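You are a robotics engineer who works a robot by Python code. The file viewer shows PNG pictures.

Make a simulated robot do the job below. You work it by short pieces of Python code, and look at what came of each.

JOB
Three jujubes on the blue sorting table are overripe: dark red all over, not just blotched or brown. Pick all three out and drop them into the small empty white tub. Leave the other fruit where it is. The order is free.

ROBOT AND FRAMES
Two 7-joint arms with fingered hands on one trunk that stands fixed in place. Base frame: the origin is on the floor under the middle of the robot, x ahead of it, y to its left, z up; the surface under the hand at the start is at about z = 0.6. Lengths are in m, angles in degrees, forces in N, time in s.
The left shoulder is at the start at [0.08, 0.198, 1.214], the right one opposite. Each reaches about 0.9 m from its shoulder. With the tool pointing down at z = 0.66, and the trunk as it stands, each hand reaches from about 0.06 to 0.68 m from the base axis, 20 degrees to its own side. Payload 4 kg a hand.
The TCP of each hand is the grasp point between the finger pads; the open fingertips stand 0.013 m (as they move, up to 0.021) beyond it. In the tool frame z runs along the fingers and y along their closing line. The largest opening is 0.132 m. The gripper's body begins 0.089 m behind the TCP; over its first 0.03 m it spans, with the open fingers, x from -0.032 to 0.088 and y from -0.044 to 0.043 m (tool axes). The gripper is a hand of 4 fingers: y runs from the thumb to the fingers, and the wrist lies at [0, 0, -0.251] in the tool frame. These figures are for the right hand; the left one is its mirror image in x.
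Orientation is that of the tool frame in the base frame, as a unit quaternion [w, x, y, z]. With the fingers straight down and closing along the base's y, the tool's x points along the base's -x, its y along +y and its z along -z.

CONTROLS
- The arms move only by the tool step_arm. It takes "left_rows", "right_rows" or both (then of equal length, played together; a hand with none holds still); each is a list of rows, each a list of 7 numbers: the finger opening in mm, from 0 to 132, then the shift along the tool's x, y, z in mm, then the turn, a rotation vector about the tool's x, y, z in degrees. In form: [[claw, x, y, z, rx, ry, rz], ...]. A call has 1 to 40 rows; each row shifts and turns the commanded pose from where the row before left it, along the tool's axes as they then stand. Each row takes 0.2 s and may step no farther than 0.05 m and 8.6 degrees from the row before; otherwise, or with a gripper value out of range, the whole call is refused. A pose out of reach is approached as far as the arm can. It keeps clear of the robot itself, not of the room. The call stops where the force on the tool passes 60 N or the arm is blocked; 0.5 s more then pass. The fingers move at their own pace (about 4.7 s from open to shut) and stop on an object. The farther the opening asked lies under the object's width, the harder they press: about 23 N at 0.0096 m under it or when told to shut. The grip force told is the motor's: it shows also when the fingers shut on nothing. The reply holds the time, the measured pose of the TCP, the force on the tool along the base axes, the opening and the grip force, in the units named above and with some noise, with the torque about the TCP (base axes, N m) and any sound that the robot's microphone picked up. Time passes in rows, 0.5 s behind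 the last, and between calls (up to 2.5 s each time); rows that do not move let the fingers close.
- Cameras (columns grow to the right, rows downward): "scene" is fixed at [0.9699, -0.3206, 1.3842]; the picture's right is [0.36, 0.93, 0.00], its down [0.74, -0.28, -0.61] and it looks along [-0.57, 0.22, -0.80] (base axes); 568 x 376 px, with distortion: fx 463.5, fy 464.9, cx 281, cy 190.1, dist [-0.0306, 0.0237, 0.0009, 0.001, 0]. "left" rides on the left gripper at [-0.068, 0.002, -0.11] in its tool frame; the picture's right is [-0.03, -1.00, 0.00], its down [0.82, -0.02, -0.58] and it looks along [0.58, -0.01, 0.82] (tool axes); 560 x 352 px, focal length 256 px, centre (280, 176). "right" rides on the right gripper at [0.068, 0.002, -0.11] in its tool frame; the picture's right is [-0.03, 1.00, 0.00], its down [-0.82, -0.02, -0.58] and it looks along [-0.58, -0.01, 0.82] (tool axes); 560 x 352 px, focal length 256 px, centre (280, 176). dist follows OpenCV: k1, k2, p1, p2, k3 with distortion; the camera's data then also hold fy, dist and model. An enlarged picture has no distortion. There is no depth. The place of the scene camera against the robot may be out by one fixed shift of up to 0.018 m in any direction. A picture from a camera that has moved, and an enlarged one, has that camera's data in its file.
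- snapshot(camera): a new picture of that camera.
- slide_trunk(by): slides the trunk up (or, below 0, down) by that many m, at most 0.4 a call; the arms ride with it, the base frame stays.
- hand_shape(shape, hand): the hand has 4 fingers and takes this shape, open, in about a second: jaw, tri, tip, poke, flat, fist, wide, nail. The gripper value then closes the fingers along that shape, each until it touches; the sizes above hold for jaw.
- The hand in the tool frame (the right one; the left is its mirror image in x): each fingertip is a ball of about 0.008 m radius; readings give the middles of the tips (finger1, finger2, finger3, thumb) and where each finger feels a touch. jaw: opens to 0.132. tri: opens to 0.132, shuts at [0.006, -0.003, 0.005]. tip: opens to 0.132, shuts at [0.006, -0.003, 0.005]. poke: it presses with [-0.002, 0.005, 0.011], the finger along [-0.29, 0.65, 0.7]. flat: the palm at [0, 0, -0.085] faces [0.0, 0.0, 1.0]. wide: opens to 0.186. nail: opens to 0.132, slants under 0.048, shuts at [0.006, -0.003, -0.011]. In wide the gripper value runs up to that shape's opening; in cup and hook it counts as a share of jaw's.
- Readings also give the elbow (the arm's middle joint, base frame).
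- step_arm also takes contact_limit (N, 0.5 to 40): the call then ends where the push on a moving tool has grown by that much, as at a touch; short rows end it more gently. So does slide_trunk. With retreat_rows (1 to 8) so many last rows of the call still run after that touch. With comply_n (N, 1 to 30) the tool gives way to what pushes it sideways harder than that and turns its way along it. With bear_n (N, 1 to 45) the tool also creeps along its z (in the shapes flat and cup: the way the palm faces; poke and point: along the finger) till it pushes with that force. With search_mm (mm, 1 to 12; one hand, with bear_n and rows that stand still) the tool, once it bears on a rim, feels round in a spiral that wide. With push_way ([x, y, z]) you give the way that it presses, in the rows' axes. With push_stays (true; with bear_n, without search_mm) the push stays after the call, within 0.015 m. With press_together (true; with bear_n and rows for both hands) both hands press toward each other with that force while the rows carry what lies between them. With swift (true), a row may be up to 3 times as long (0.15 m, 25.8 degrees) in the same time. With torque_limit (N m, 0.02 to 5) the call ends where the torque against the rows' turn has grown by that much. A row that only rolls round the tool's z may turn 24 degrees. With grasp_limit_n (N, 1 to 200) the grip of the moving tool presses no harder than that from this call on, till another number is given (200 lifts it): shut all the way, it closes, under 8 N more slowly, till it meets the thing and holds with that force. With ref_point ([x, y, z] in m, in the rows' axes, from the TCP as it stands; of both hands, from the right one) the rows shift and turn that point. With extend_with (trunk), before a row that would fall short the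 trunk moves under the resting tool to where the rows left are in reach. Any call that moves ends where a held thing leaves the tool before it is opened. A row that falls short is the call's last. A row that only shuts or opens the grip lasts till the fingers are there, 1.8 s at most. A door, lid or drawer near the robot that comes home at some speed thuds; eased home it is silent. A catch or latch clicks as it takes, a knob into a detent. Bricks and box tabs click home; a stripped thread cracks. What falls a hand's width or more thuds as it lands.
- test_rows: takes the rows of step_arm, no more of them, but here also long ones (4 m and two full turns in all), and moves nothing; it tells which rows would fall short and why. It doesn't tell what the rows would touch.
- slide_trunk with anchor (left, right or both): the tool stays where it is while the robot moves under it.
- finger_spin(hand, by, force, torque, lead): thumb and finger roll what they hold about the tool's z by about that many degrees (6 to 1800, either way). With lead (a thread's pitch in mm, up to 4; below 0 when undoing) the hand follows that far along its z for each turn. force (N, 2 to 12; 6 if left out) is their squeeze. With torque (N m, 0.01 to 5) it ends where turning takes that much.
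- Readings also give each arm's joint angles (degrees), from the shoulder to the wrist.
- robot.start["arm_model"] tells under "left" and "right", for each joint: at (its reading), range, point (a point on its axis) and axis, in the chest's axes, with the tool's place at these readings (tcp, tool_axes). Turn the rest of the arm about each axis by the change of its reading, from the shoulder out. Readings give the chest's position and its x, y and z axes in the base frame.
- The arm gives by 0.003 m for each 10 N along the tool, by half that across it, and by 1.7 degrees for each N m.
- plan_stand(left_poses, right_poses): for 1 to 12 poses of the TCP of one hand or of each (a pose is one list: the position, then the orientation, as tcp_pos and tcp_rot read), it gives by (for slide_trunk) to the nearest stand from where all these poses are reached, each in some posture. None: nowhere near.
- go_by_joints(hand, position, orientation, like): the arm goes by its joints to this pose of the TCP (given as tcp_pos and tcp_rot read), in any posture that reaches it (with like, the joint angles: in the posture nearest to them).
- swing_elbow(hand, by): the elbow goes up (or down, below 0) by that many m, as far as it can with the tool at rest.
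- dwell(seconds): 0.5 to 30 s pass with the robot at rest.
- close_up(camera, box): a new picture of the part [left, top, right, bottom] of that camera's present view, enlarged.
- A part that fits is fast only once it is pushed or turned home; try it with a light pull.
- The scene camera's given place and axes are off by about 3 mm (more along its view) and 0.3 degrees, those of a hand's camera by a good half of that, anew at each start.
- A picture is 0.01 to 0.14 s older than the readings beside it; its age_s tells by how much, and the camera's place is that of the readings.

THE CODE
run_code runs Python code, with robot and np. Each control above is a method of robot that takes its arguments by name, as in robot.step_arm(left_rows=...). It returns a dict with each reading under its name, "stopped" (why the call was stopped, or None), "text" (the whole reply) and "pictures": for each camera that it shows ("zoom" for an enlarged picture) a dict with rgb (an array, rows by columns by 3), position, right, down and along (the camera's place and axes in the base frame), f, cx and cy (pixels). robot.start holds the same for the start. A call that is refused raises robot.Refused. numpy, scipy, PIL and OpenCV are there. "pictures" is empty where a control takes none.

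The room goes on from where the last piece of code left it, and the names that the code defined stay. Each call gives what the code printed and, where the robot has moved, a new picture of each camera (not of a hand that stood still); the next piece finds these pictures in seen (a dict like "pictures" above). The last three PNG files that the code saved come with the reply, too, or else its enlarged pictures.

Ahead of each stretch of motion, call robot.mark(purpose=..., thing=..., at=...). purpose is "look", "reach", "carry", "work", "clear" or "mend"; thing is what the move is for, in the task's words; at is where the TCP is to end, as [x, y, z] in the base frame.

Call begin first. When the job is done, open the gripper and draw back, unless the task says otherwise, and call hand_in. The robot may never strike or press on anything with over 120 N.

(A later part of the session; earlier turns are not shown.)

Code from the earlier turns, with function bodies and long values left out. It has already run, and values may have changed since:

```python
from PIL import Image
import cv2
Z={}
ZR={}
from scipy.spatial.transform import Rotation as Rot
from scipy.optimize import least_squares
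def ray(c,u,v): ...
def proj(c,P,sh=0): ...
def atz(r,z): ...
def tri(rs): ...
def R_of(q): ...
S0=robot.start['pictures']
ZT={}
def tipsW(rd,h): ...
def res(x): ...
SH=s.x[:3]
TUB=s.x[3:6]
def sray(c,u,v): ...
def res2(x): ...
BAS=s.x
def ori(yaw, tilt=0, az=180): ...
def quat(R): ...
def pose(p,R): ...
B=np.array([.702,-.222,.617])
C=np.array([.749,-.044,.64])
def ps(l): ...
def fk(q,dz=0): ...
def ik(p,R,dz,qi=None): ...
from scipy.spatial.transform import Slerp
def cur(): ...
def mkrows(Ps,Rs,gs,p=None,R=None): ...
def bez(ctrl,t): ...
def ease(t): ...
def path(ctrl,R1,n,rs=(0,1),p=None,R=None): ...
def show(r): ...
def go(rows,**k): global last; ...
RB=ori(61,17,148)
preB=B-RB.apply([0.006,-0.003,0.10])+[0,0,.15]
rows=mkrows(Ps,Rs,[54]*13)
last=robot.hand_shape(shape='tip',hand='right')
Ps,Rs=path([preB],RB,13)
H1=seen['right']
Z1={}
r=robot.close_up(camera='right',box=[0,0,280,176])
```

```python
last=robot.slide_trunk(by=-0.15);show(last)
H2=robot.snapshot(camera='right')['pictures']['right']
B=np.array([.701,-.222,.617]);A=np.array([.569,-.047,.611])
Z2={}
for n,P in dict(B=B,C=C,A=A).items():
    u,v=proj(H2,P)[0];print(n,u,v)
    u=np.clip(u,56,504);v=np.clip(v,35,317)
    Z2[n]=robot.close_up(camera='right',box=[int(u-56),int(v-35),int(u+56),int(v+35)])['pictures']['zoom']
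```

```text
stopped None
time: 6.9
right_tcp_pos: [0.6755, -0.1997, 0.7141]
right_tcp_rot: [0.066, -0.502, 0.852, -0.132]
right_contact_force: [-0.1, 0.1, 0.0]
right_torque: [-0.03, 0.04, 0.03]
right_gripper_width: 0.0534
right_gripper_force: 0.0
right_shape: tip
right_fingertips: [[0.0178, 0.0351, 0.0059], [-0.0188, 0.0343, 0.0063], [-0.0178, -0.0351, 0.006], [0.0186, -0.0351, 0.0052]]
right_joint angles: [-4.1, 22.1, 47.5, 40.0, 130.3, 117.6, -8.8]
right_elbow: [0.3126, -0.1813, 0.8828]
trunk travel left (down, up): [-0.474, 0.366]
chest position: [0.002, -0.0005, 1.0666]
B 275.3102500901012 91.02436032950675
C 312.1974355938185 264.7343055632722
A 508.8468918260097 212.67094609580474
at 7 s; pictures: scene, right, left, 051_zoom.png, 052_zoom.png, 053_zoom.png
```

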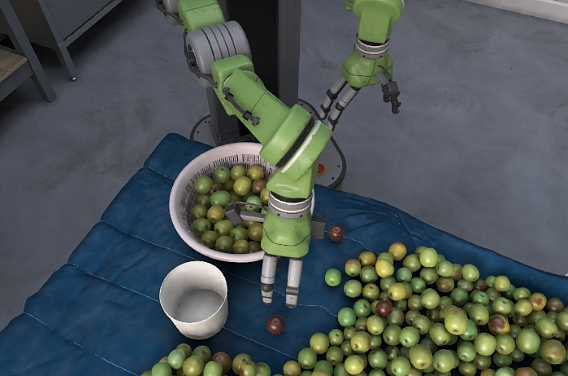

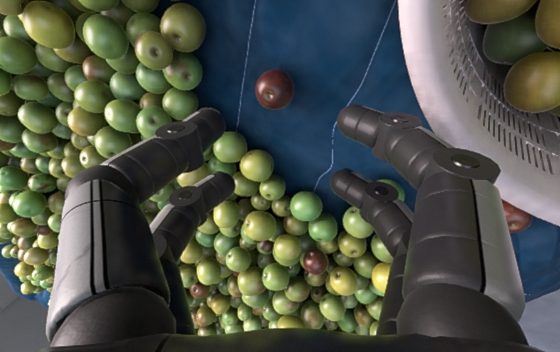

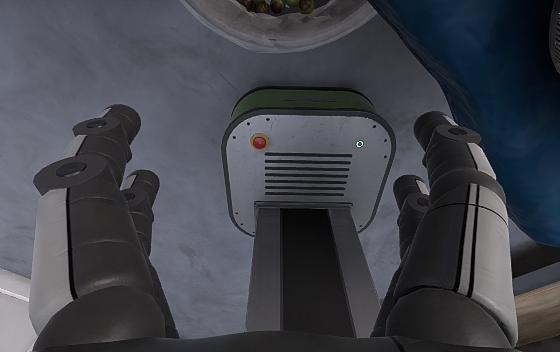

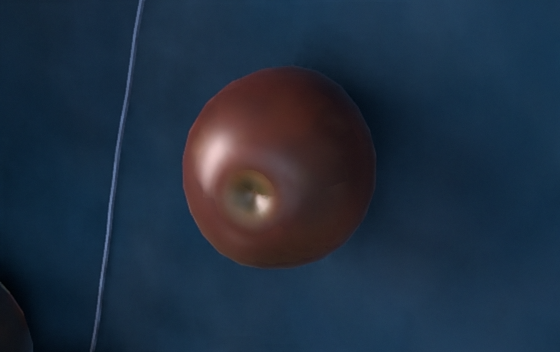

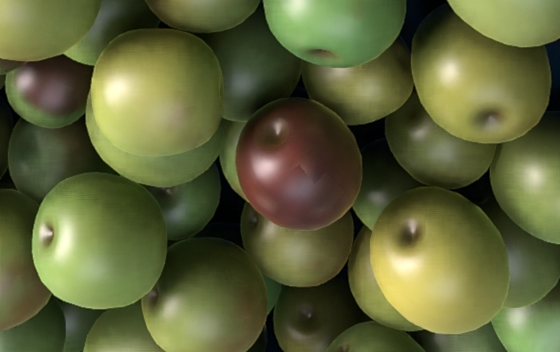

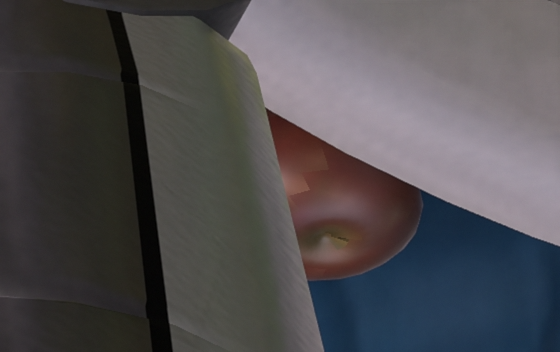

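```python
print(last['text'])
T2=robot.close_up(camera='scene',box=[135,255,259,340])['pictures']['zoom']
Image.fromarray(cv2.resize(T2['rgb'],None,fx=2,fy=2,interpolation=cv2.INTER_CUBIC)).save('tub2.png')
S2=robot.snapshot(camera='scene')['pictures']['scene']
d=np.abs(S2['rgb'].astype(int)-S0['scene']['rgb']).clip(0,85).astype(np.uint8)*3
Image.fromarray(cv2.resize(d,None,fx=2,fy=2)).save('diff.png')
w=robot.close_up(camera='scene',box=[110,180,380,360])['pictures']['zoom']
Image.fromarray(cv2.resize(w['rgb'],None,fx=2,fy=2,interpolation=cv2.INTER_CUBIC)).save('w.png')
```

```text
time: 6.9
left_tcp_pos: [0.3792, 0.0821, 0.7207]
left_tcp_rot: [-0.002, 0.0, 1.0, 0.0]
left_contact_force: [0.8, 1.3, 0.6]
left_torque: [0.01, -0.03, -0.01]
left_gripper_width: 0.1319
left_gripper_force: 0.0
left_shape: jaw
left_fingertips: [[-0.018, 0.0737, 0.0053], [0.018, 0.0738, 0.005], [0.0176, -0.0742, 0.0061], [-0.0189, -0.0745, 0.0048]]
left_joint angles: [-21.1, -44.6, 93.0, 69.2, 107.1, 162.5, -141.8]
left_elbow: [0.1092, 0.1856, 0.8626]
right_tcp_pos: [0.6755, -0.1997, 0.7141]
right_tcp_rot: [0.066, -0.502, 0.852, -0.132]
right_contact_force: [-0.1, 0.1, 0.0]
right_torque: [-0.03, 0.04, 0.03]
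right_gripper_width: 0.0534
right_gripper_force: 0.0
right_shape: tip
right_fingertips: [[0.0178, 0.0351, 0.0059], [-0.0188, 0.0343, 0.0063], [-0.0178, -0.0351, 0.006], [0.0186, -0.0351, 0.0052]]
right_joint angles: [-4.1, 22.1, 47.5, 40.0, 130.3, 117.6, -8.8]
right_elbow: [0.3126, -0.1813, 0.8828]
trunk travel left (down, up): [-0.474, 0.366]
chest position: [0.002, -0.0005, 1.0666]
chest axes: [[1.0, 0.0, -0.0021], [0.0, 1.0, 0.0001], [0.0021, -0.0001, 1.0]]
at 7 s; pictures: tub2.png, diff.png, w.png
```

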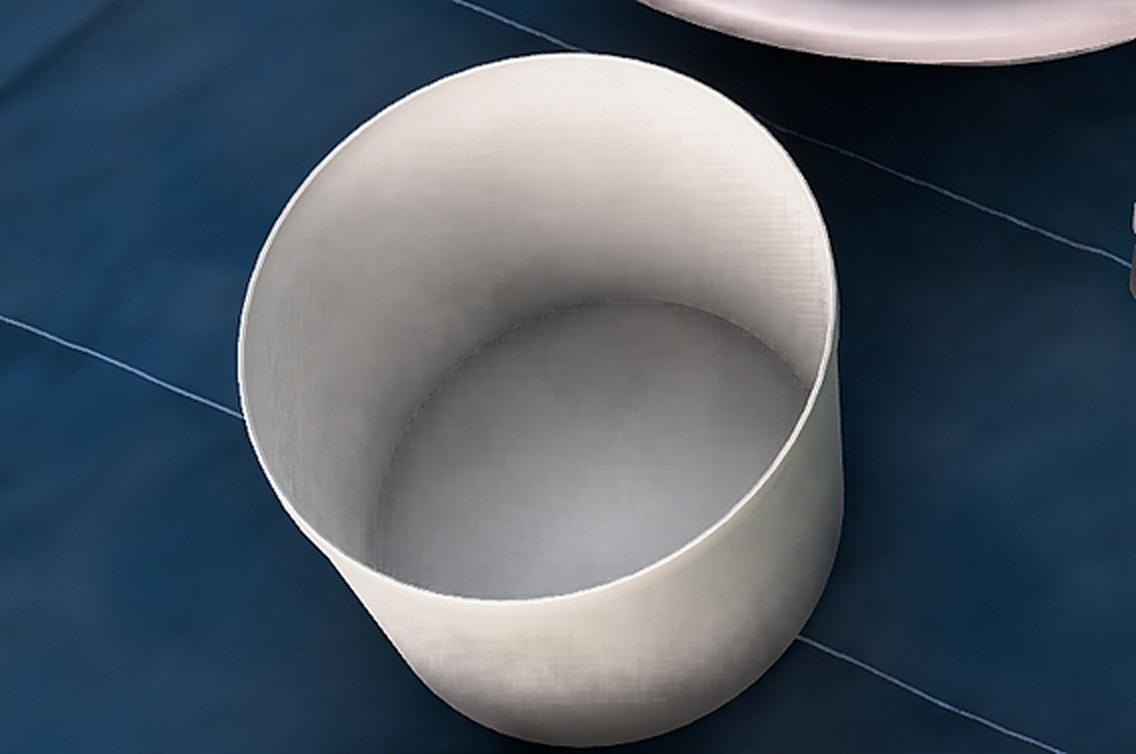

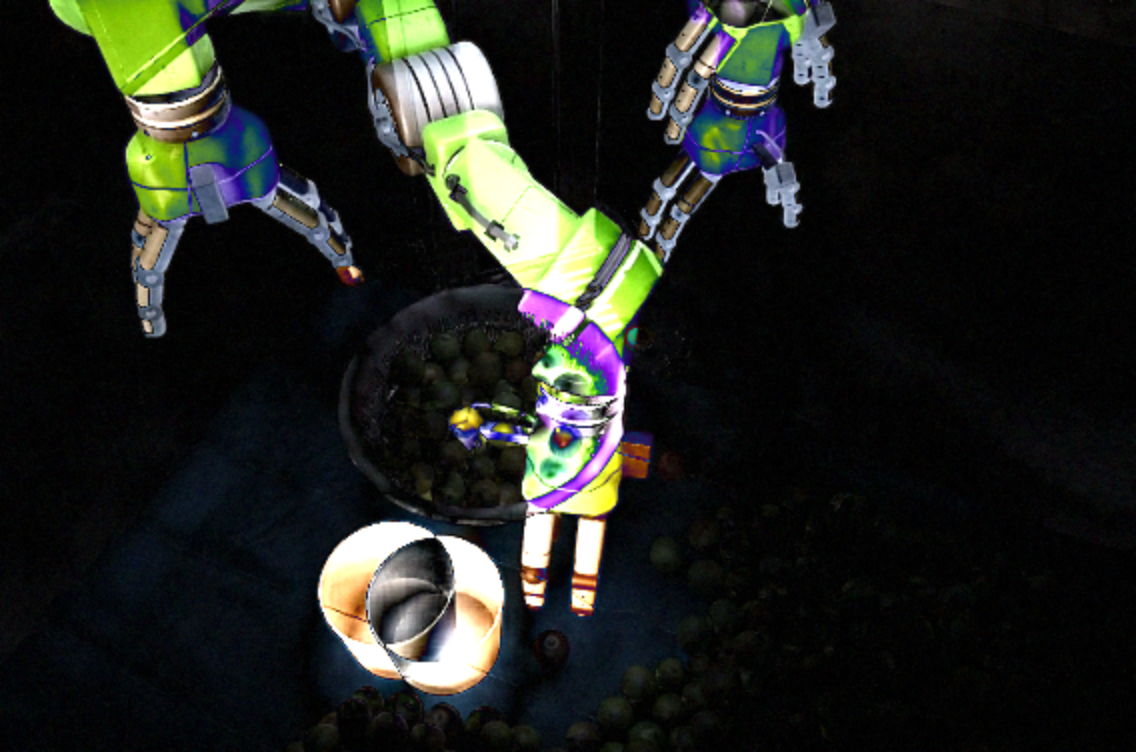

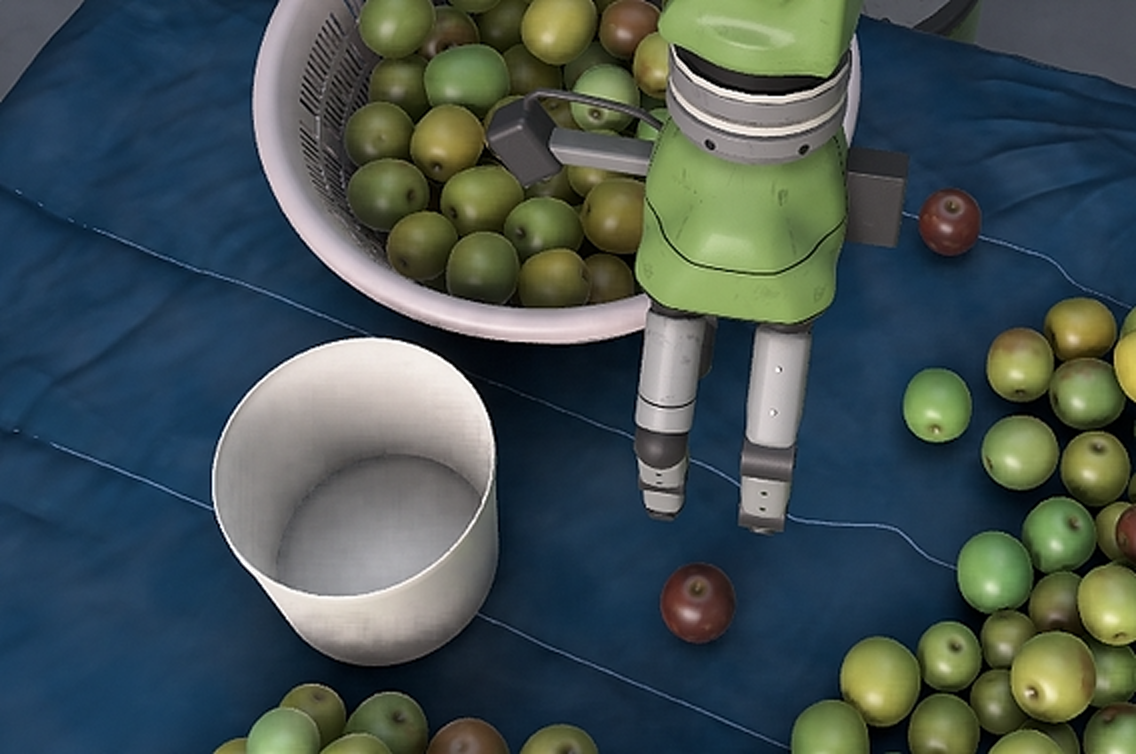

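```python
rim2=np.array([(575,52),(700,77),(790,155),(837,300),(810,420),(740,515),(640,578),(500,604),(400,588),(325,552),(265,465),(238,355),(275,225),(400,98),(480,64)])/2
Pw=np.array([atz(sray(T2,*uv),TUB[2]) for uv in rim2])
s=least_squares(lambda x:np.linalg.norm(Pw[:,:2]-x[:2],axis=1)-x[2],[.64,-.33,.054]);print(s.x,np.abs(s.fun).max())
TUB0=TUB.copy();TUB=np.r_[s.x[:2],TUB0[2]];print('shift',TUB-TUB0,np.linalg.norm(TUB-TUB0))
np.set_printoptions(precision=4)
print('B',tri([sray(Z['B'],288.5,185),ray(Z1['B'],282,175.5),ray(ZR['tub'],340,206),ray(Z2['B'],279,167.5)]))
print('B2',tri([sray(Z['B'],288.5,185),ray(Z2['B'],279,167.5)]),tri([ray(ZR['tub'],340,206),ray(Z2['B'],279,167.5)]))
print('B dia',192*((B-Z2['B']['position'])@Z2['B']['along'])/Z2['B']['f'],123*((B-Z1['B']['position'])@Z1['B']['along'])/Z1['B']['f'])
NB={}
for n,a,w,b in [('C',(285,188),102,(299,163)),('yel',(362,90),108,(440,260)),('grn',(230,290),107,(157,92)),('teal',(152,190),107,(335,-3)),('olive',(204,94),103,(481,73)),('small',(240,185),80,(356,75)),('under',(262,272),85,(248,70)),('big',(350,245),110,(275,155)),('g2',(335,350),120,(153,120))]:
    P,e=tri([sray(Z['C'],*a),ray(Z2['C'],*b)]);d=w*((P-Z['C']['position']-SH)@Z['C']['along'])/Z['C']['f'];NB[n]=(P,d);print(n,P,round(e[0],4),round(d,4))
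```

```text
[ 0.631 -0.336  0.054] 0.0008313640006558168
shift [-0.027 -0.032  0.   ] 0.042018366057100506
B (array([ 0.701 , -0.2224,  0.6173]), [np.float64(0.0010659030462531137), np.float64(0.0012083057628837677), np.float64(0.0016834629952896124), np.float64(0.0010474861319273033)])
B2 (array([ 0.7014, -0.2226,  0.6155]), [np.float64(0.0006134481632709092), np.float64(0.0006134481632709629)]) (array([ 0.6979, -0.2233,  0.6225]), [np.float64(0.0007364555541627929), np.float64(0.0007364555541629168)])
B dia 0.03147731517376025 0.03146213590003904
C [ 0.7469 -0.0418  0.6339] 0.0 0.0288
yel [ 0.7283 -0.0065  0.634 ] 0.0001 0.0312
grn [ 0.7681 -0.0706  0.6354] 0.0002 0.0295
teal [ 0.7279 -0.0711  0.6156] 0.0001 0.031
olive [ 0.7062 -0.0427  0.6151] 0.0004 0.0305
small [ 0.7348 -0.0457  0.6133] 0.0002 0.0232
under [ 0.7601 -0.052   0.6128] 0.0003 0.0242
big [ 0.7637 -0.0269  0.6172] 0.0004 0.0314
g2 [ 0.7888 -0.0456  0.6181] 0.0002 0.0334
at 7 s; pictures: none, as the robot has not moved
```

```python
B=np.array([.7012,-.2225,.6168]);C=NB['C'][0]
RB=ori(61,13,165)
gB=B-RB.apply([0,0,0.0058])
Ps,Rs=path([gB-RB.apply([0,0,0.05]),gB],RB,8,rs=(0,.7))
rows=mkrows(Ps,Rs,[38]*8)
t=robot.test_rows(right_rows=rows)['text'];print(t)
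if t.startswith('every'):
    robot.mark(purpose='reach',thing='overripe jujube beside the tub',at=[float(x) for x in gB])
    go(rows);print(gB)
    p,R=cur();print(R.inv().apply(B-p))
```

```text
every row is in reach
right fingertips at the last pose, as now bent (base frame): [[0.664, -0.221, 0.606], [0.681, -0.189, 0.608], [0.741, -0.223, 0.624], [0.723, -0.254, 0.623]]
stopped None
time: 8.9
right_tcp_pos: [0.7029, -0.2207, 0.6213]
right_tcp_rot: [0.079, -0.504, 0.856, -0.081]
right_contact_force: [0.2, 0.5, 0.0]
right_torque: [-0.03, -0.01, 0.05]
right_gripper_width: 0.0368
right_gripper_force: 0.0
right_shape: tip
right_fingertips: [[0.0182, 0.0263, 0.0054], [-0.0183, 0.0271, 0.0055], [-0.0181, -0.0266, 0.005], [0.0184, -0.0273, 0.0047]]
right_touch: [[0.0225, 0.0254, 0.0152], -, -, -]
right_joint angles: [0.9, 33.8, 27.5, 33.5, 146.6, 98.6, -2.0]
right_elbow: [0.3384, -0.2017, 0.8794]
right joints allow a turn about the tool's z of: [170.0, -170.0]
trunk travel left (down, up): [-0.474, 0.366]
chest position: [0.0023, -0.0007, 1.0666]
[ 0.6999 -0.2222  0.6225]
[0.0026 0.0016 0.0041]
at 9 s; pictures: scene, right
```

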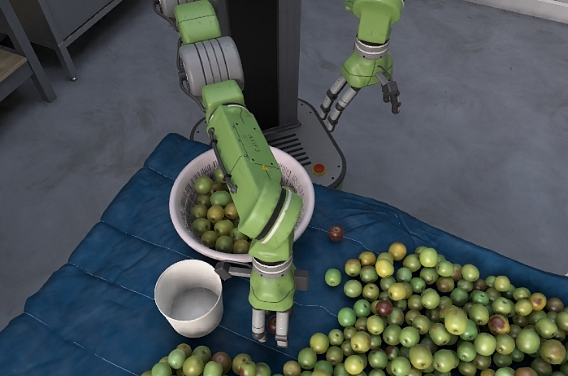

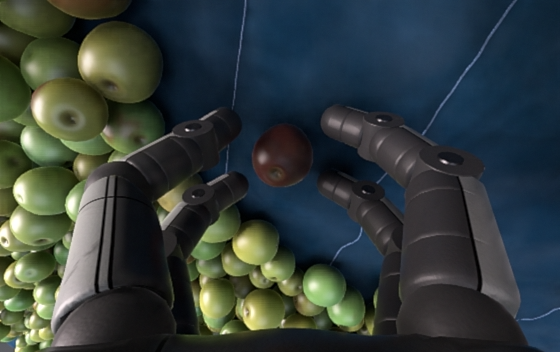

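```python
T3=robot.close_up(camera='scene',box=[135,255,259,340])['pictures']['zoom']
im=cv2.resize(T3['rgb'],None,fx=2,fy=2,interpolation=cv2.INTER_CUBIC)
for uv in rim2*2: cv2.circle(im,tuple(int(x) for x in uv),3,(255,0,0),-1)
Image.fromarray(im).save('tub3.png')
H3=seen['right'];print(H3['position'],proj(T3,H3['position'],SH)*2)
w=robot.close_up(camera='scene',box=[140,230,330,356])['pictures']['zoom']
Image.fromarray(cv2.resize(w['rgb'],None,fx=2,fy=2,interpolation=cv2.INTER_CUBIC)).save('w.png')
```

```text
[ 0.6421 -0.275   0.7239] [[862.8817 182.6987]]
at 9 s; pictures: tub3.png, w.png
```

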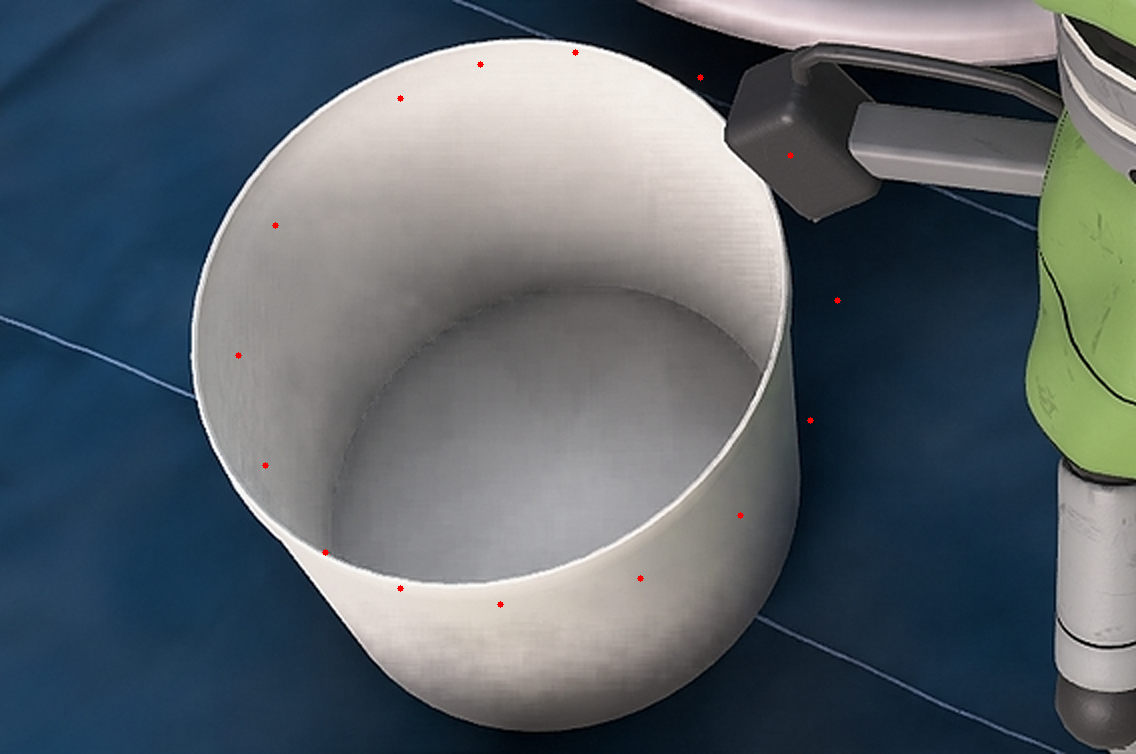

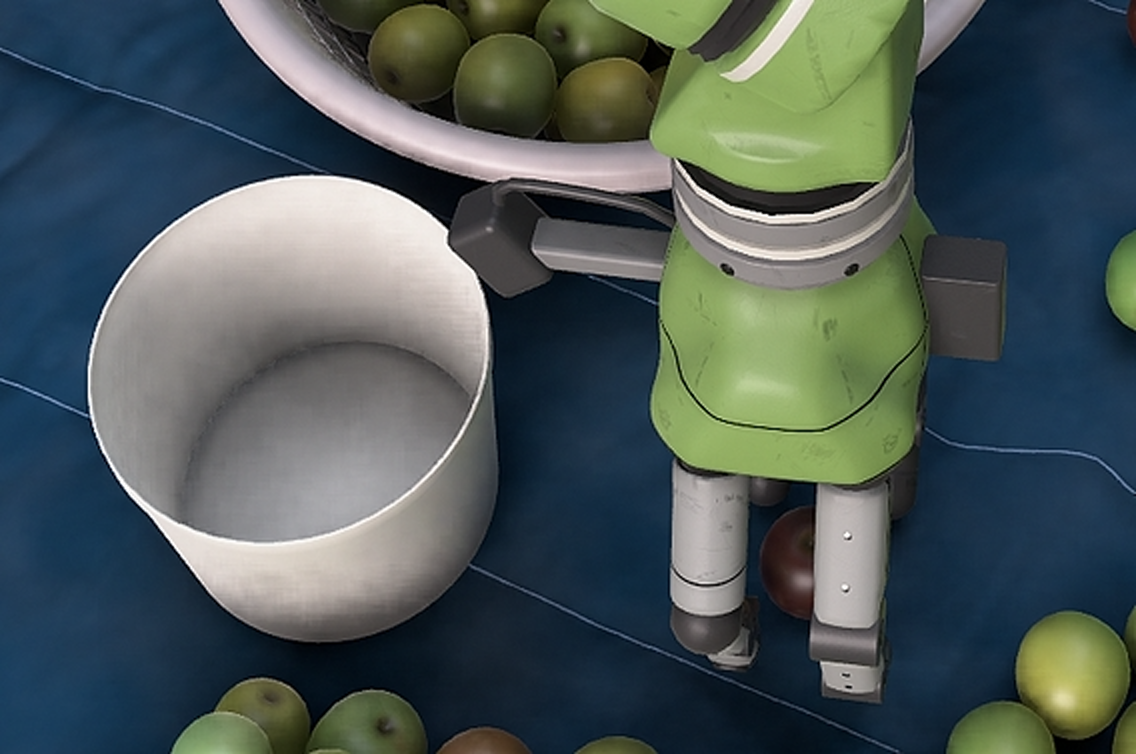

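```python
def fit_tub(cam,guess,z=None,verbose=False):
    z=TUB0[2] if z is None else z
    g=cam['rgb'].astype(float).mean(2)
    from scipy.ndimage import map_coordinates
    pts=[]
    for a in np.radians(np.arange(150,300,4)):
        rr=np.linspace(.044,.066,220)
        P=np.stack([guess[0]+rr*np.cos(a),guess[1]+rr*np.sin(a),np.full_like(rr,z)],1)
        uv=proj(cam,P,SH);v=map_coordinates(g,[uv[:,1],uv[:,0]],order=1)
        i=np.argmax(v<115)
        if i>0: pts.append(P[i,:2])
    pts=np.array(pts)
    s=least_squares(lambda x:np.linalg.norm(pts-x,axis=1)-.054,guess[:2],loss='soft_l1',f_scale=.0005)
    return s.x,np.abs(s.fun).max()
t0=fit_tub(ZT['t'],TUB0);t1=fit_tub(T2,TUB);t2=fit_tub(T3,TUB+[-.005,-.006,0])
for a,b in ((t0,t1),(t1,t2),(t0,t2)):
    d=b[0]-a[0];print(b,d,np.linalg.norm(d),np.degrees(np.arctan2(d[1],d[0])))
Rp=R_of([0.066,-0.502,0.852,-0.132]);pp=np.array([0.6755,-0.1997,0.7141])
T=pp+Rp.apply([[0.0178,0.0351,0.0059],[0.0186,-0.0351,0.0052],[0.0186,-0.06,-0.03]])
print(T,np.linalg.norm(T[:,:2]-t0[0],axis=1)-.054)
```

```text
(array([ 0.6304, -0.3362]), np.float64(0.0008121167224371534)) [-0.0266 -0.0323] 0.04186378478801778 -129.44730993436522
(array([ 0.6244, -0.3434]), np.float64(0.0009342079968061162)) [-0.006  -0.0072] 0.009428489911661996 -129.7822344274994
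(array([ 0.6244, -0.3434]), np.float64(0.0009342079968061162)) [-0.0326 -0.0396] 0.05129214322366019 -129.50887520791215
[[ 0.6389 -0.2     0.6986]
 [ 0.6971 -0.2329  0.7197]
 [ 0.7094 -0.2388  0.7606]] [0.0514 0.0274 0.0295]
at 9 s; pictures: none, as the robot has not moved
```

```python
go([[0,0,0,0,0,0,0]],grasp_limit_n=8)
Zg=robot.close_up(camera='right',box=[200,100,360,200])['pictures']['zoom']
T4=robot.close_up(camera='scene',box=[135,255,259,340])['pictures']['zoom'];print(fit_tub(T4,t2[0]))
```

```text
stopped None
time: 10.7
right_tcp_pos: [0.7029, -0.2205, 0.6211]
right_tcp_rot: [0.08, -0.505, 0.856, -0.08]
right_contact_force: [0.7, 0.6, 0.2]
right_mean force: [0.2, -0.06, 0.13]
right_torque: [0.02, 0.03, 0.03]
right_gripper_width: 0.0067
right_gripper_force: 6.2
right_shape: tip
right_fingertips: [[0.0184, 0.0109, 0.0039], [-0.0178, 0.011, 0.0034], [-0.018, -0.01, 0.0034], [0.0187, -0.008, 0.0046]]
right_touch: [[0.0133, 0.0079, 0.0038], [-0.0133, 0.0076, 0.0036], [-0.0118, -0.0067, 0.0046], [0.0132, -0.0047, 0.0033]]
right_joint angles: [0.9, 33.7, 27.5, 33.6, 146.7, 98.6, -2.0]
right_elbow: [0.3384, -0.2017, 0.8794]
right joints allow a turn about the tool's z of: [170.0, -170.0]
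trunk travel left (down, up): [-0.474, 0.366]
chest position: [0.0023, -0.0007, 1.0666]
(array([ 0.6244, -0.3434]), np.float64(0.0008514878345153507))
at 11 s; pictures: scene, right, 064_zoom.png, 065_zoom.png
```

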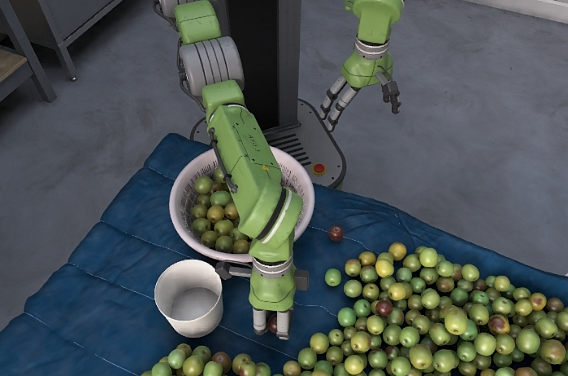

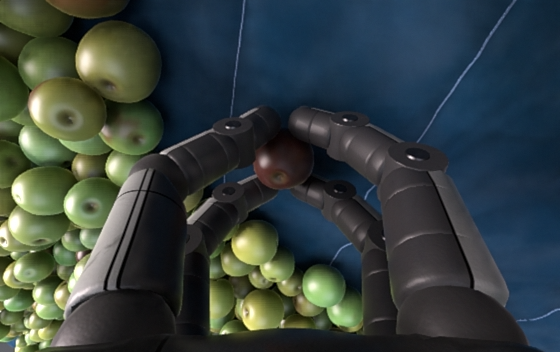

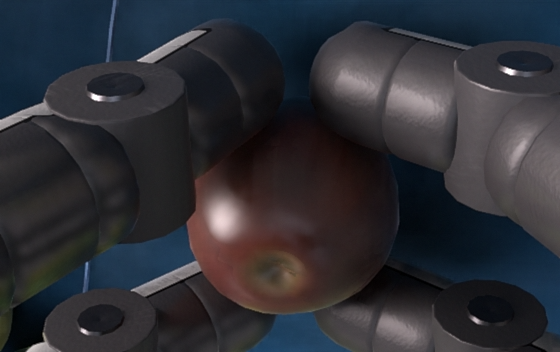

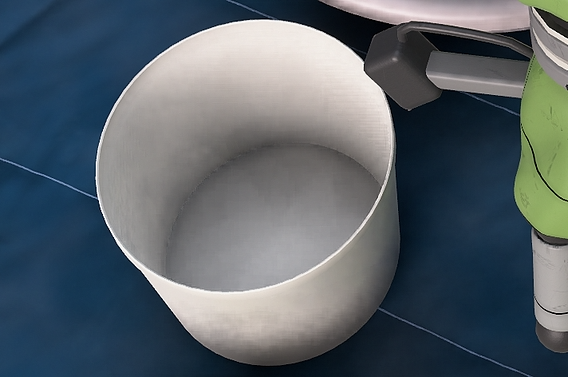

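```python
TUB=np.r_[t2[0],TUB0[2]]
camT=dict(position=np.array([.068,.002,-.11]),right=np.array([-.025,1,0.]),down=np.array([-.817,-.021,-.577]),along=np.array([-.577,-.013,.817]),f=256.1,cx=280,cy=176)
for n,uv in dict(dip54=(400,120),pip54=(462,163),dip37=(380,118),pip37=(450,160),dip7=(348,118),pip7=(415,154),tdip7=(232,124),tdip37=(193,127)).items():
    o,d=ray(camT,*uv);print(n,o+d*(0.028-o[0])/d[0])
for n,cam,P,wh in [('A',Z['A'],A,(90,97)),('B',Z['B'],B,(108,116)),('C',Z['C'],C,(103,99))]:
    print(n,np.array(wh)*((P-cam['position']-SH)@cam['along'])/cam['f'])
def ang(cam,a,b,P): return np.arccos(ray(cam,*a)[1]@ray(cam,*b)[1])*np.linalg.norm(P-cam['position'])
print('A',ang(Z1['A'],(214,171),(355,171),A),ang(Z1['A'],(284,111),(284,231),A))
print('B',ang(Z1['B'],(220,176),(344,176),B),ang(Z1['B'],(282,109),(282,242),B),ang(Z2['B'],(183,167),(375,167),B),ang(Z2['B'],(279,67),(279,268),B))
print('C',ang(Z2['C'],(237,163),(362,163),C),ang(Z2['C'],(299,97),(299,229),C))
```

```text
dip54 [ 0.028   0.0469 -0.018 ]
pip54 [ 0.028   0.0525 -0.0488]
dip37 [ 0.028   0.0401 -0.0156]
pip37 [ 0.028   0.0501 -0.0471]
dip7 [ 0.028   0.0278 -0.0149]
pip7 [ 0.028   0.0417 -0.0433]
tdip7 [ 0.028  -0.0173 -0.0181]
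tdip37 [ 0.028  -0.0318 -0.02  ]
A [0.0291 0.0314]
B [0.0305 0.0327]
C [0.0291 0.028 ]
A 0.029813319729354366 0.03073660351869292
B 0.03146457085695136 0.03083988540233886 0.03137690989467026 0.03114083942554213
C 0.027627022841288394 0.027953577410938648
at 11 s; pictures: none, as the robot has not moved
```

```python
def handpts(g,held=False):
    g=max(g,7)
    yd=np.interp(g,[7,37,54],[.028,.040,.047]);yp=np.interp(g,[7,37,54],[.042,.050,.053]);yt=g/2000+.008
    L=[]
    for sx in (1,-1):
        for sy in (1,-1):
            L+=[(sx*.018,sy*yt,.006,.011),(sx*.018,sy*yd,-.016,.015),(sx*.018,sy*(yd+yp)/2,-.031,.012),(sx*.018,sy*yp,-.046,.015),(sx*.018,sy*.04,-.07,.013)]
    L+=[(.075,0,-.12,.022),(-.045,0,-.125,.022),(0,0,-.12,.05)]
    if held:L+=[(0,0,.006,.017)]
    return np.array(L)
def clear(Ps,Rs,gs,held=False):
    out=[]
    for P,R,g in zip(Ps,Rs,gs):
        h=handpts(g,held);W=P+R.apply(h[:,:3])
        dt=np.hypot(np.linalg.norm(W[:,:2]-TUB[:2],axis=1)-.054,np.maximum(W[:,2]-TUB[2],0))-h[:,3]
        db=np.hypot(np.maximum(np.linalg.norm(W[:,:2]-BAS[:2],axis=1)-BAS[3],0),np.maximum(W[:,2]-.70,0))-h[:,3]
        out.append((dt.min(),db.min()))
    return np.array(out).min(0)
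RT=ori(61,4,165);relT=TUB+[0,0,.006]
p,R=cur()
Ps,Rs=path([p+[-.01,0,.17],relT+[0,0,.085],relT],RT,13)
rows=mkrows(Ps,Rs,[0]*13);c=clear(Ps,Rs,[0]*13,True);print(c,clear([relT],[RT],[28]))
t=robot.test_rows(right_rows=rows)['text'];print(t)
if t.startswith('every') and c.min()>.006:
    robot.mark(purpose='carry',thing='overripe jujube to the white tub',at=[float(x) for x in relT])
    go(rows);print(relT)
```

```text
[0.0129 0.0187] [0.0078 0.0154]
every row is in reach
right fingertips at the last pose, as now bent (base frame): [[0.604, -0.355, 0.693], [0.622, -0.323, 0.693], [0.64, -0.334, 0.695], [0.62, -0.365, 0.694]]
stopped None
time: 14.3
right_tcp_pos: [0.6218, -0.3449, 0.6983]
right_tcp_rot: [0.027, -0.504, 0.863, -0.026]
right_contact_force: [0.3, -0.5, -1.2]
right_torque: [0.0, 0.03, -0.02]
right_gripper_width: 0.0047
right_gripper_force: 5.5
right_shape: tip
right_fingertips: [[0.0182, 0.0105, 0.0046], [-0.0178, 0.011, 0.0034], [-0.0183, -0.0104, 0.0046], [0.0193, -0.0071, 0.0051]]
right_touch: [[0.0129, 0.008, 0.0034], [-0.0138, 0.008, 0.0037], [-0.0133, -0.0068, 0.0037], [0.0138, -0.0048, 0.005]]
right_joint angles: [15.3, 22.7, 51.8, 31.0, 135.5, 126.2, -30.5]
right_elbow: [0.3068, -0.2602, 0.9016]
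right joints allow a turn about the tool's z of: [210.0, -150.0]
trunk travel left (down, up): [-0.474, 0.366]
chest position: [0.0023, -0.0014, 1.068]
[ 0.6244 -0.3434  0.6986]
at 14 s; pictures: scene, right
```

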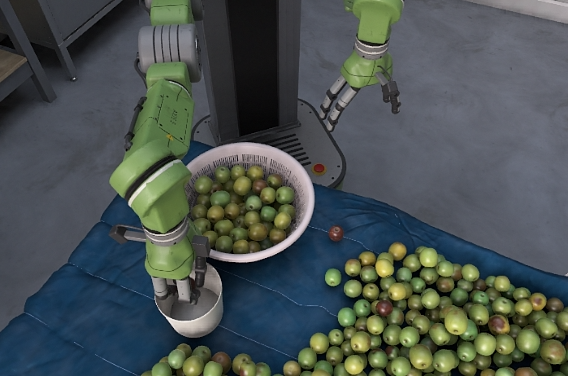

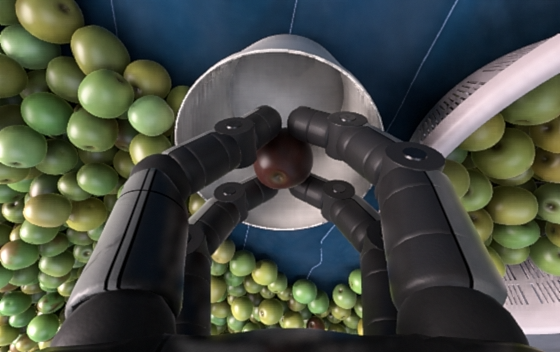

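```python
RA=ori(58,8,75)
gA=A-RA.apply([0,0,.0055]);preA=gA-RA.apply([0,0,.065])
print(clear([gA,preA,(gA+preA)/2],[RA]*3,[38]*3))
p,R=cur()
Ps,Rs=path([p+[0,0,.13],preA+[.05,-.1,.08],preA+[0.01,0.02,.10],preA],RA,15)
gs=[28]*4+[38]*11
c=clear(Ps,Rs,gs);print(c);print(np.array(Ps))
t=robot.test_rows(right_rows=mkrows(Ps,Rs,gs))['text'];print(t)
if t.startswith('every') and c.min()>.008:
    robot.mark(purpose='clear',thing='overripe jujube into the white tub',at=[float(x) for x in p])
    go([[28,0,0,0,0,0,0]])
    if 'right_touch' not in last:
        robot.mark(purpose='reach',thing='overripe jujube beside the basket',at=[float(x) for x in gA])
        go(mkrows(Ps,Rs,gs));print(preA)
```

```text
[0.1936 0.0193]
[0.0147 0.0211]
[[ 0.6218 -0.3441  0.7112]
 [ 0.6217 -0.3391  0.7295]
 [ 0.6214 -0.3253  0.7493]
 [ 0.6205 -0.3014  0.7645]
 [ 0.6188 -0.2709  0.7731]
 [ 0.6163 -0.2371  0.7767]
 [ 0.6128 -0.2017  0.7767]
 [ 0.6085 -0.166   0.7738]
 [ 0.6032 -0.1312  0.7684]
 [ 0.597  -0.0986  0.7605]
 [ 0.59   -0.0698  0.7491]
 [ 0.5826 -0.0479  0.7327]
 [ 0.5765 -0.0371  0.7121]
 [ 0.5731 -0.0358  0.6935]
 [ 0.5715 -0.0375  0.6808]]
every row is in reach
right fingertips at the last pose, as now bent (base frame): [[0.552, -0.048, 0.677], [0.57, -0.017, 0.673], [0.588, -0.028, 0.673], [0.566, -0.057, 0.678]]
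stopped None
time: 15.4
right_tcp_pos: [0.6219, -0.3447, 0.6984]
right_tcp_rot: [0.027, -0.504, 0.863, -0.026]
right_contact_force: [-0.2, -0.2, 0.4]
right_mean force: [0.09, 0.1, -0.28]
right_torque: [-0.04, -0.01, 0.0]
right_gripper_width: 0.0285
right_gripper_force: 0.1
right_shape: tip
right_fingertips: [[0.0177, 0.0228, 0.0051], [-0.017, 0.0217, 0.0052], [-0.0177, -0.0227, 0.0041], [0.0183, -0.0221, 0.0047]]
right_joint angles: [15.2, 22.7, 51.8, 31.0, 135.5, 126.2, -30.5]
right_elbow: [0.3068, -0.2602, 0.9016]
right joints allow a turn about the tool's z of: [210.0, -150.0]
trunk travel left (down, up): [-0.474, 0.366]
chest position: [0.0022, -0.0014, 1.068]
stopped None
time: 19.6
right_tcp_pos: [0.5701, -0.0369, 0.68]
right_tcp_rot: [-0.049, -0.487, 0.871, -0.048]
right_contact_force: [0.5, -1.2, -0.4]
right_torque: [-0.04, 0.01, -0.03]
right_gripper_width: 0.0375
right_gripper_force: 0.1
right_shape: tip
right_fingertips: [[0.0183, 0.0267, 0.0053], [-0.0172, 0.0266, 0.0046], [-0.0184, -0.0266, 0.0048], [0.0191, -0.0274, 0.0049]]
right_joint angles: [-21.3, 21.0, 48.8, 35.1, 118.3, 141.3, -4.0]
right_elbow: [0.2952, -0.1158, 0.886]
right joints allow a turn about the tool's z of: [190.0, -180.0]
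trunk travel left (down, up): [-0.474, 0.366]
chest position: [0.0016, -0.0005, 1.0677]
[ 0.5715 -0.0375  0.6808]
at 20 s; pictures: scene, right
```

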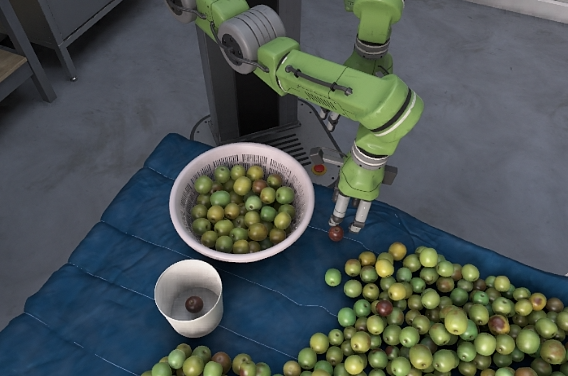

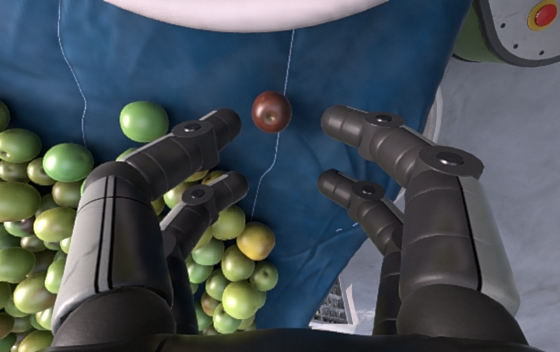

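```python
H4=seen['right']
Z4=robot.close_up(camera='right',box=[215,77,327,147])['pictures']['zoom']
def redblob(cam,seed):
    im=cam['rgb'].astype(int);m=((im[...,0]-im[...,2])>-8).astype(np.uint8)
    m=cv2.morphologyEx(m,cv2.MORPH_CLOSE,np.ones((5,5),np.uint8))
    cs,_=cv2.findContours(m,cv2.RETR_EXTERNAL,cv2.CHAIN_APPROX_NONE)
    c=[c for c in cs if cv2.pointPolygonTest(c,seed,False)>0][0]
    D=np.array([ray(cam,*uv)[1] for uv in cv2.convexHull(c)[:,0].astype(float)])
    n=np.linalg.lstsq(D,np.ones(len(D)),rcond=None)[0];ca=1/np.linalg.norm(n)
    return (np.array(cam['position']),n*ca),np.sqrt(1-ca*ca)
r4,s4=redblob(Z4,(280,150));r0,s0=redblob(Z['A'],(290,200));r0=(r0[0]+SH,r0[1])
print(tri([r4,r0]),tri([r4,ray(Z1['A'],284.5,171)]))
P,e=tri([r4,r0,ray(Z1['A'],284.5,171)]);print(P,e,2*s4*np.linalg.norm(P-r4[0]),2*s0*np.linalg.norm(P-r0[0]))
print(atz(r4,P[2]),proj(H4,C))
```

```text
(array([ 0.5715, -0.0488,  0.6142]), [np.float64(0.00017350095407433087), np.float64(0.00017350095407441256)]) (array([ 0.5705, -0.0497,  0.6162]), [np.float64(0.0006608203673471042), np.float64(0.0006608203673470806)])
[ 0.5708 -0.0488  0.614 ] [np.float64(0.0006482709518381168), np.float64(0.0005607651409005938), np.float64(0.00108377055112732)] 0.028959975840173405 0.03020441684575847
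[ 0.5715 -0.0489  0.614 ] [[104.5874 235.178 ]]
at 20 s; pictures: 074_zoom.png
```

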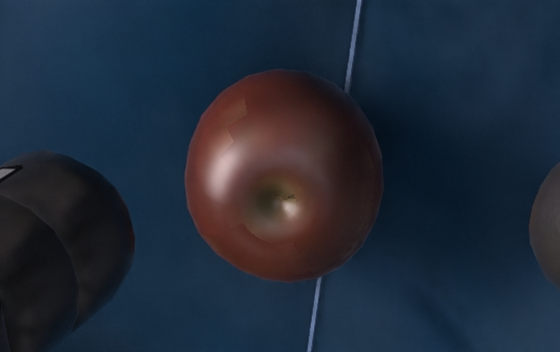

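```python
A=np.array([.5714,-.0489,.6147])
gA=A-RA.apply([0,0,.0048])
Ps,Rs=path([gA],RA,6)
robot.mark(purpose='reach',thing='overripe jujube beside the basket',at=[float(x) for x in gA])
go(mkrows(Ps,Rs,[38]*6));print(gA)
p,R=cur();e=R.inv().apply(A-p);print(e)
if last['stopped'] is None and np.linalg.norm(e-[0,0,.0048])<.004:
    go([[0,0,0,0,0,0,0]],grasp_limit_n=8)
Zg=robot.close_up(camera='right',box=[200,100,360,200])['pictures']['zoom']
```

```text
stopped None
time: 21.4
right_tcp_pos: [0.5718, -0.05, 0.6197]
right_tcp_rot: [-0.051, -0.482, 0.873, -0.052]
right_contact_force: [0.7, -0.3, 0.0]
right_torque: [-0.01, -0.05, 0.02]
right_gripper_width: 0.0375
right_gripper_force: 0.0
right_shape: tip
right_fingertips: [[0.0183, 0.0267, 0.0053], [-0.0172, 0.0266, 0.0046], [-0.0184, -0.0266, 0.0048], [0.0191, -0.0274, 0.0049]]
right_joint angles: [-20.1, 21.6, 37.9, 39.4, 125.9, 130.2, 3.9]
right_elbow: [0.2915, -0.1223, 0.8587]
right joints allow a turn about the tool's z of: [180.0, -180.0]
trunk travel left (down, up): [-0.474, 0.366]
chest position: [0.0016, -0.0006, 1.0677]
[ 0.5716 -0.0483  0.6195]
[-0.0014  0.0011  0.0048]
stopped None
time: 23.5
right_tcp_pos: [0.5717, -0.0497, 0.6197]
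right_tcp_rot: [-0.051, -0.482, 0.873, -0.052]
right_contact_force: [0.4, -0.2, -0.1]
right_mean force: [0.22, 0.1, 0.1]
right_torque: [0.0, -0.02, 0.04]
right_gripper_width: 0.0041
right_gripper_force: 8.1
right_shape: tip
right_fingertips: [[0.0182, 0.0053, 0.0043], [-0.0182, 0.0058, 0.0037], [-0.0174, -0.0095, 0.0038], [0.0191, -0.0067, 0.0045]]
right_touch: [[0.0148, 0.002, 0.0035], [-0.0139, 0.0026, 0.0032], [-0.0142, -0.0059, 0.003], [0.0156, -0.0043, 0.0042]]
right_joint angles: [-20.1, 21.6, 37.9, 39.5, 125.9, 130.2, 3.9]
right_elbow: [0.2915, -0.1223, 0.8587]
right joints allow a turn about the tool's z of: [180.0, -180.0]
trunk travel left (down, up): [-0.474, 0.366]
chest position: [0.0016, -0.0006, 1.0677]
at 24 s; pictures: scene, right, 077_zoom.png
```

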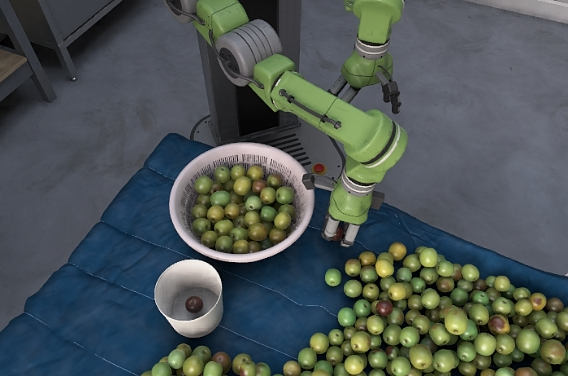

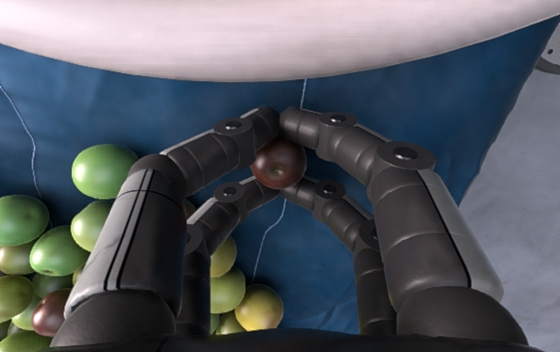

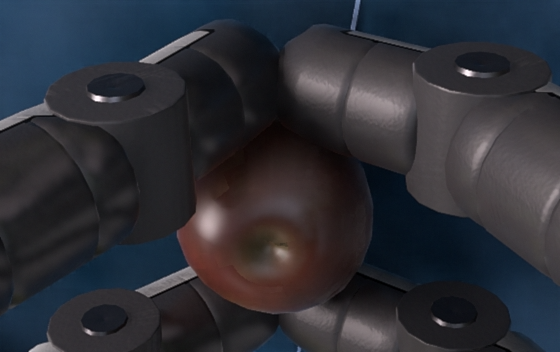

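```python
Z5=robot.close_up(camera='right',box=[0,262,140,350])['pictures']['zoom']
p,R=cur()
Ps,Rs=path([p+[.015,.02,.13],[.70,-.10,.76],[.69,-.26,.76],relT+[0,0,.085],relT],RT,18,rs=(.1,.9))
rows=mkrows(Ps,Rs,[0]*18);c=clear(Ps,Rs,[0]*18,True);print(c);print(np.array(Ps))
t=robot.test_rows(right_rows=rows)['text'];print(t)
if t.startswith('every') and c.min()>.008:
    robot.mark(purpose='carry',thing='overripe jujube to the white tub',at=[float(x) for x in relT])
    go(rows);print(relT)
```

```text
[0.0129 0.0186]
[[ 0.5733 -0.0482  0.6307]
 [ 0.5768 -0.047   0.6462]
 [ 0.5832 -0.0475  0.6652]
 [ 0.5935 -0.0517  0.6861]
 [ 0.6075 -0.0617  0.7063]
 [ 0.6233 -0.0789  0.7235]
 [ 0.6381 -0.1023  0.7367]
 [ 0.65   -0.1304  0.7462]
 [ 0.658  -0.1613  0.7527]
 [ 0.6617 -0.1933  0.7569]
 [ 0.6615 -0.2252  0.7589]
 [ 0.6578 -0.2558  0.7589]
 [ 0.6513 -0.2839  0.7565]
 [ 0.6428 -0.3085  0.7507]
 [ 0.634  -0.3276  0.7401]
 [ 0.6276 -0.3388  0.7249]
 [ 0.6249 -0.3428  0.7097]
 [ 0.6244 -0.3434  0.6986]]
every row is in reach
right fingertips at the last pose, as now bent (base frame): [[0.611, -0.356, 0.694], [0.629, -0.324, 0.695], [0.641, -0.331, 0.695], [0.622, -0.363, 0.694]]
stopped None
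time: 27.8
right_tcp_pos: [0.6255, -0.3427, 0.6992]
right_tcp_rot: [0.026, -0.506, 0.862, -0.024]
right_contact_force: [-0.6, 0.6, 0.4]
right_torque: [0.01, -0.01, -0.02]
right_gripper_width: 0.004
right_gripper_force: 8.4
right_shape: tip
right_fingertips: [[0.0182, 0.0053, 0.0043], [-0.0182, 0.0058, 0.0037], [-0.0174, -0.0095, 0.0038], [0.0191, -0.0067, 0.0045]]
right_touch: [[0.0147, 0.002, 0.002], [-0.0136, 0.0037, 0.0032], [-0.014, -0.0055, 0.0026], [0.0149, -0.0042, 0.0046]]
right_joint angles: [15.0, 25.4, 45.4, 36.4, 133.5, 129.4, -32.5]
right_elbow: [0.3131, -0.2616, 0.8968]
right joints allow a turn about the tool's z of: [210.0, -150.0]
trunk travel left (down, up): [-0.474, 0.366]
chest position: [0.0027, -0.0001, 1.0686]
[ 0.6244 -0.3434  0.6986]
at 28 s; pictures: scene, right, 079_zoom.png
```

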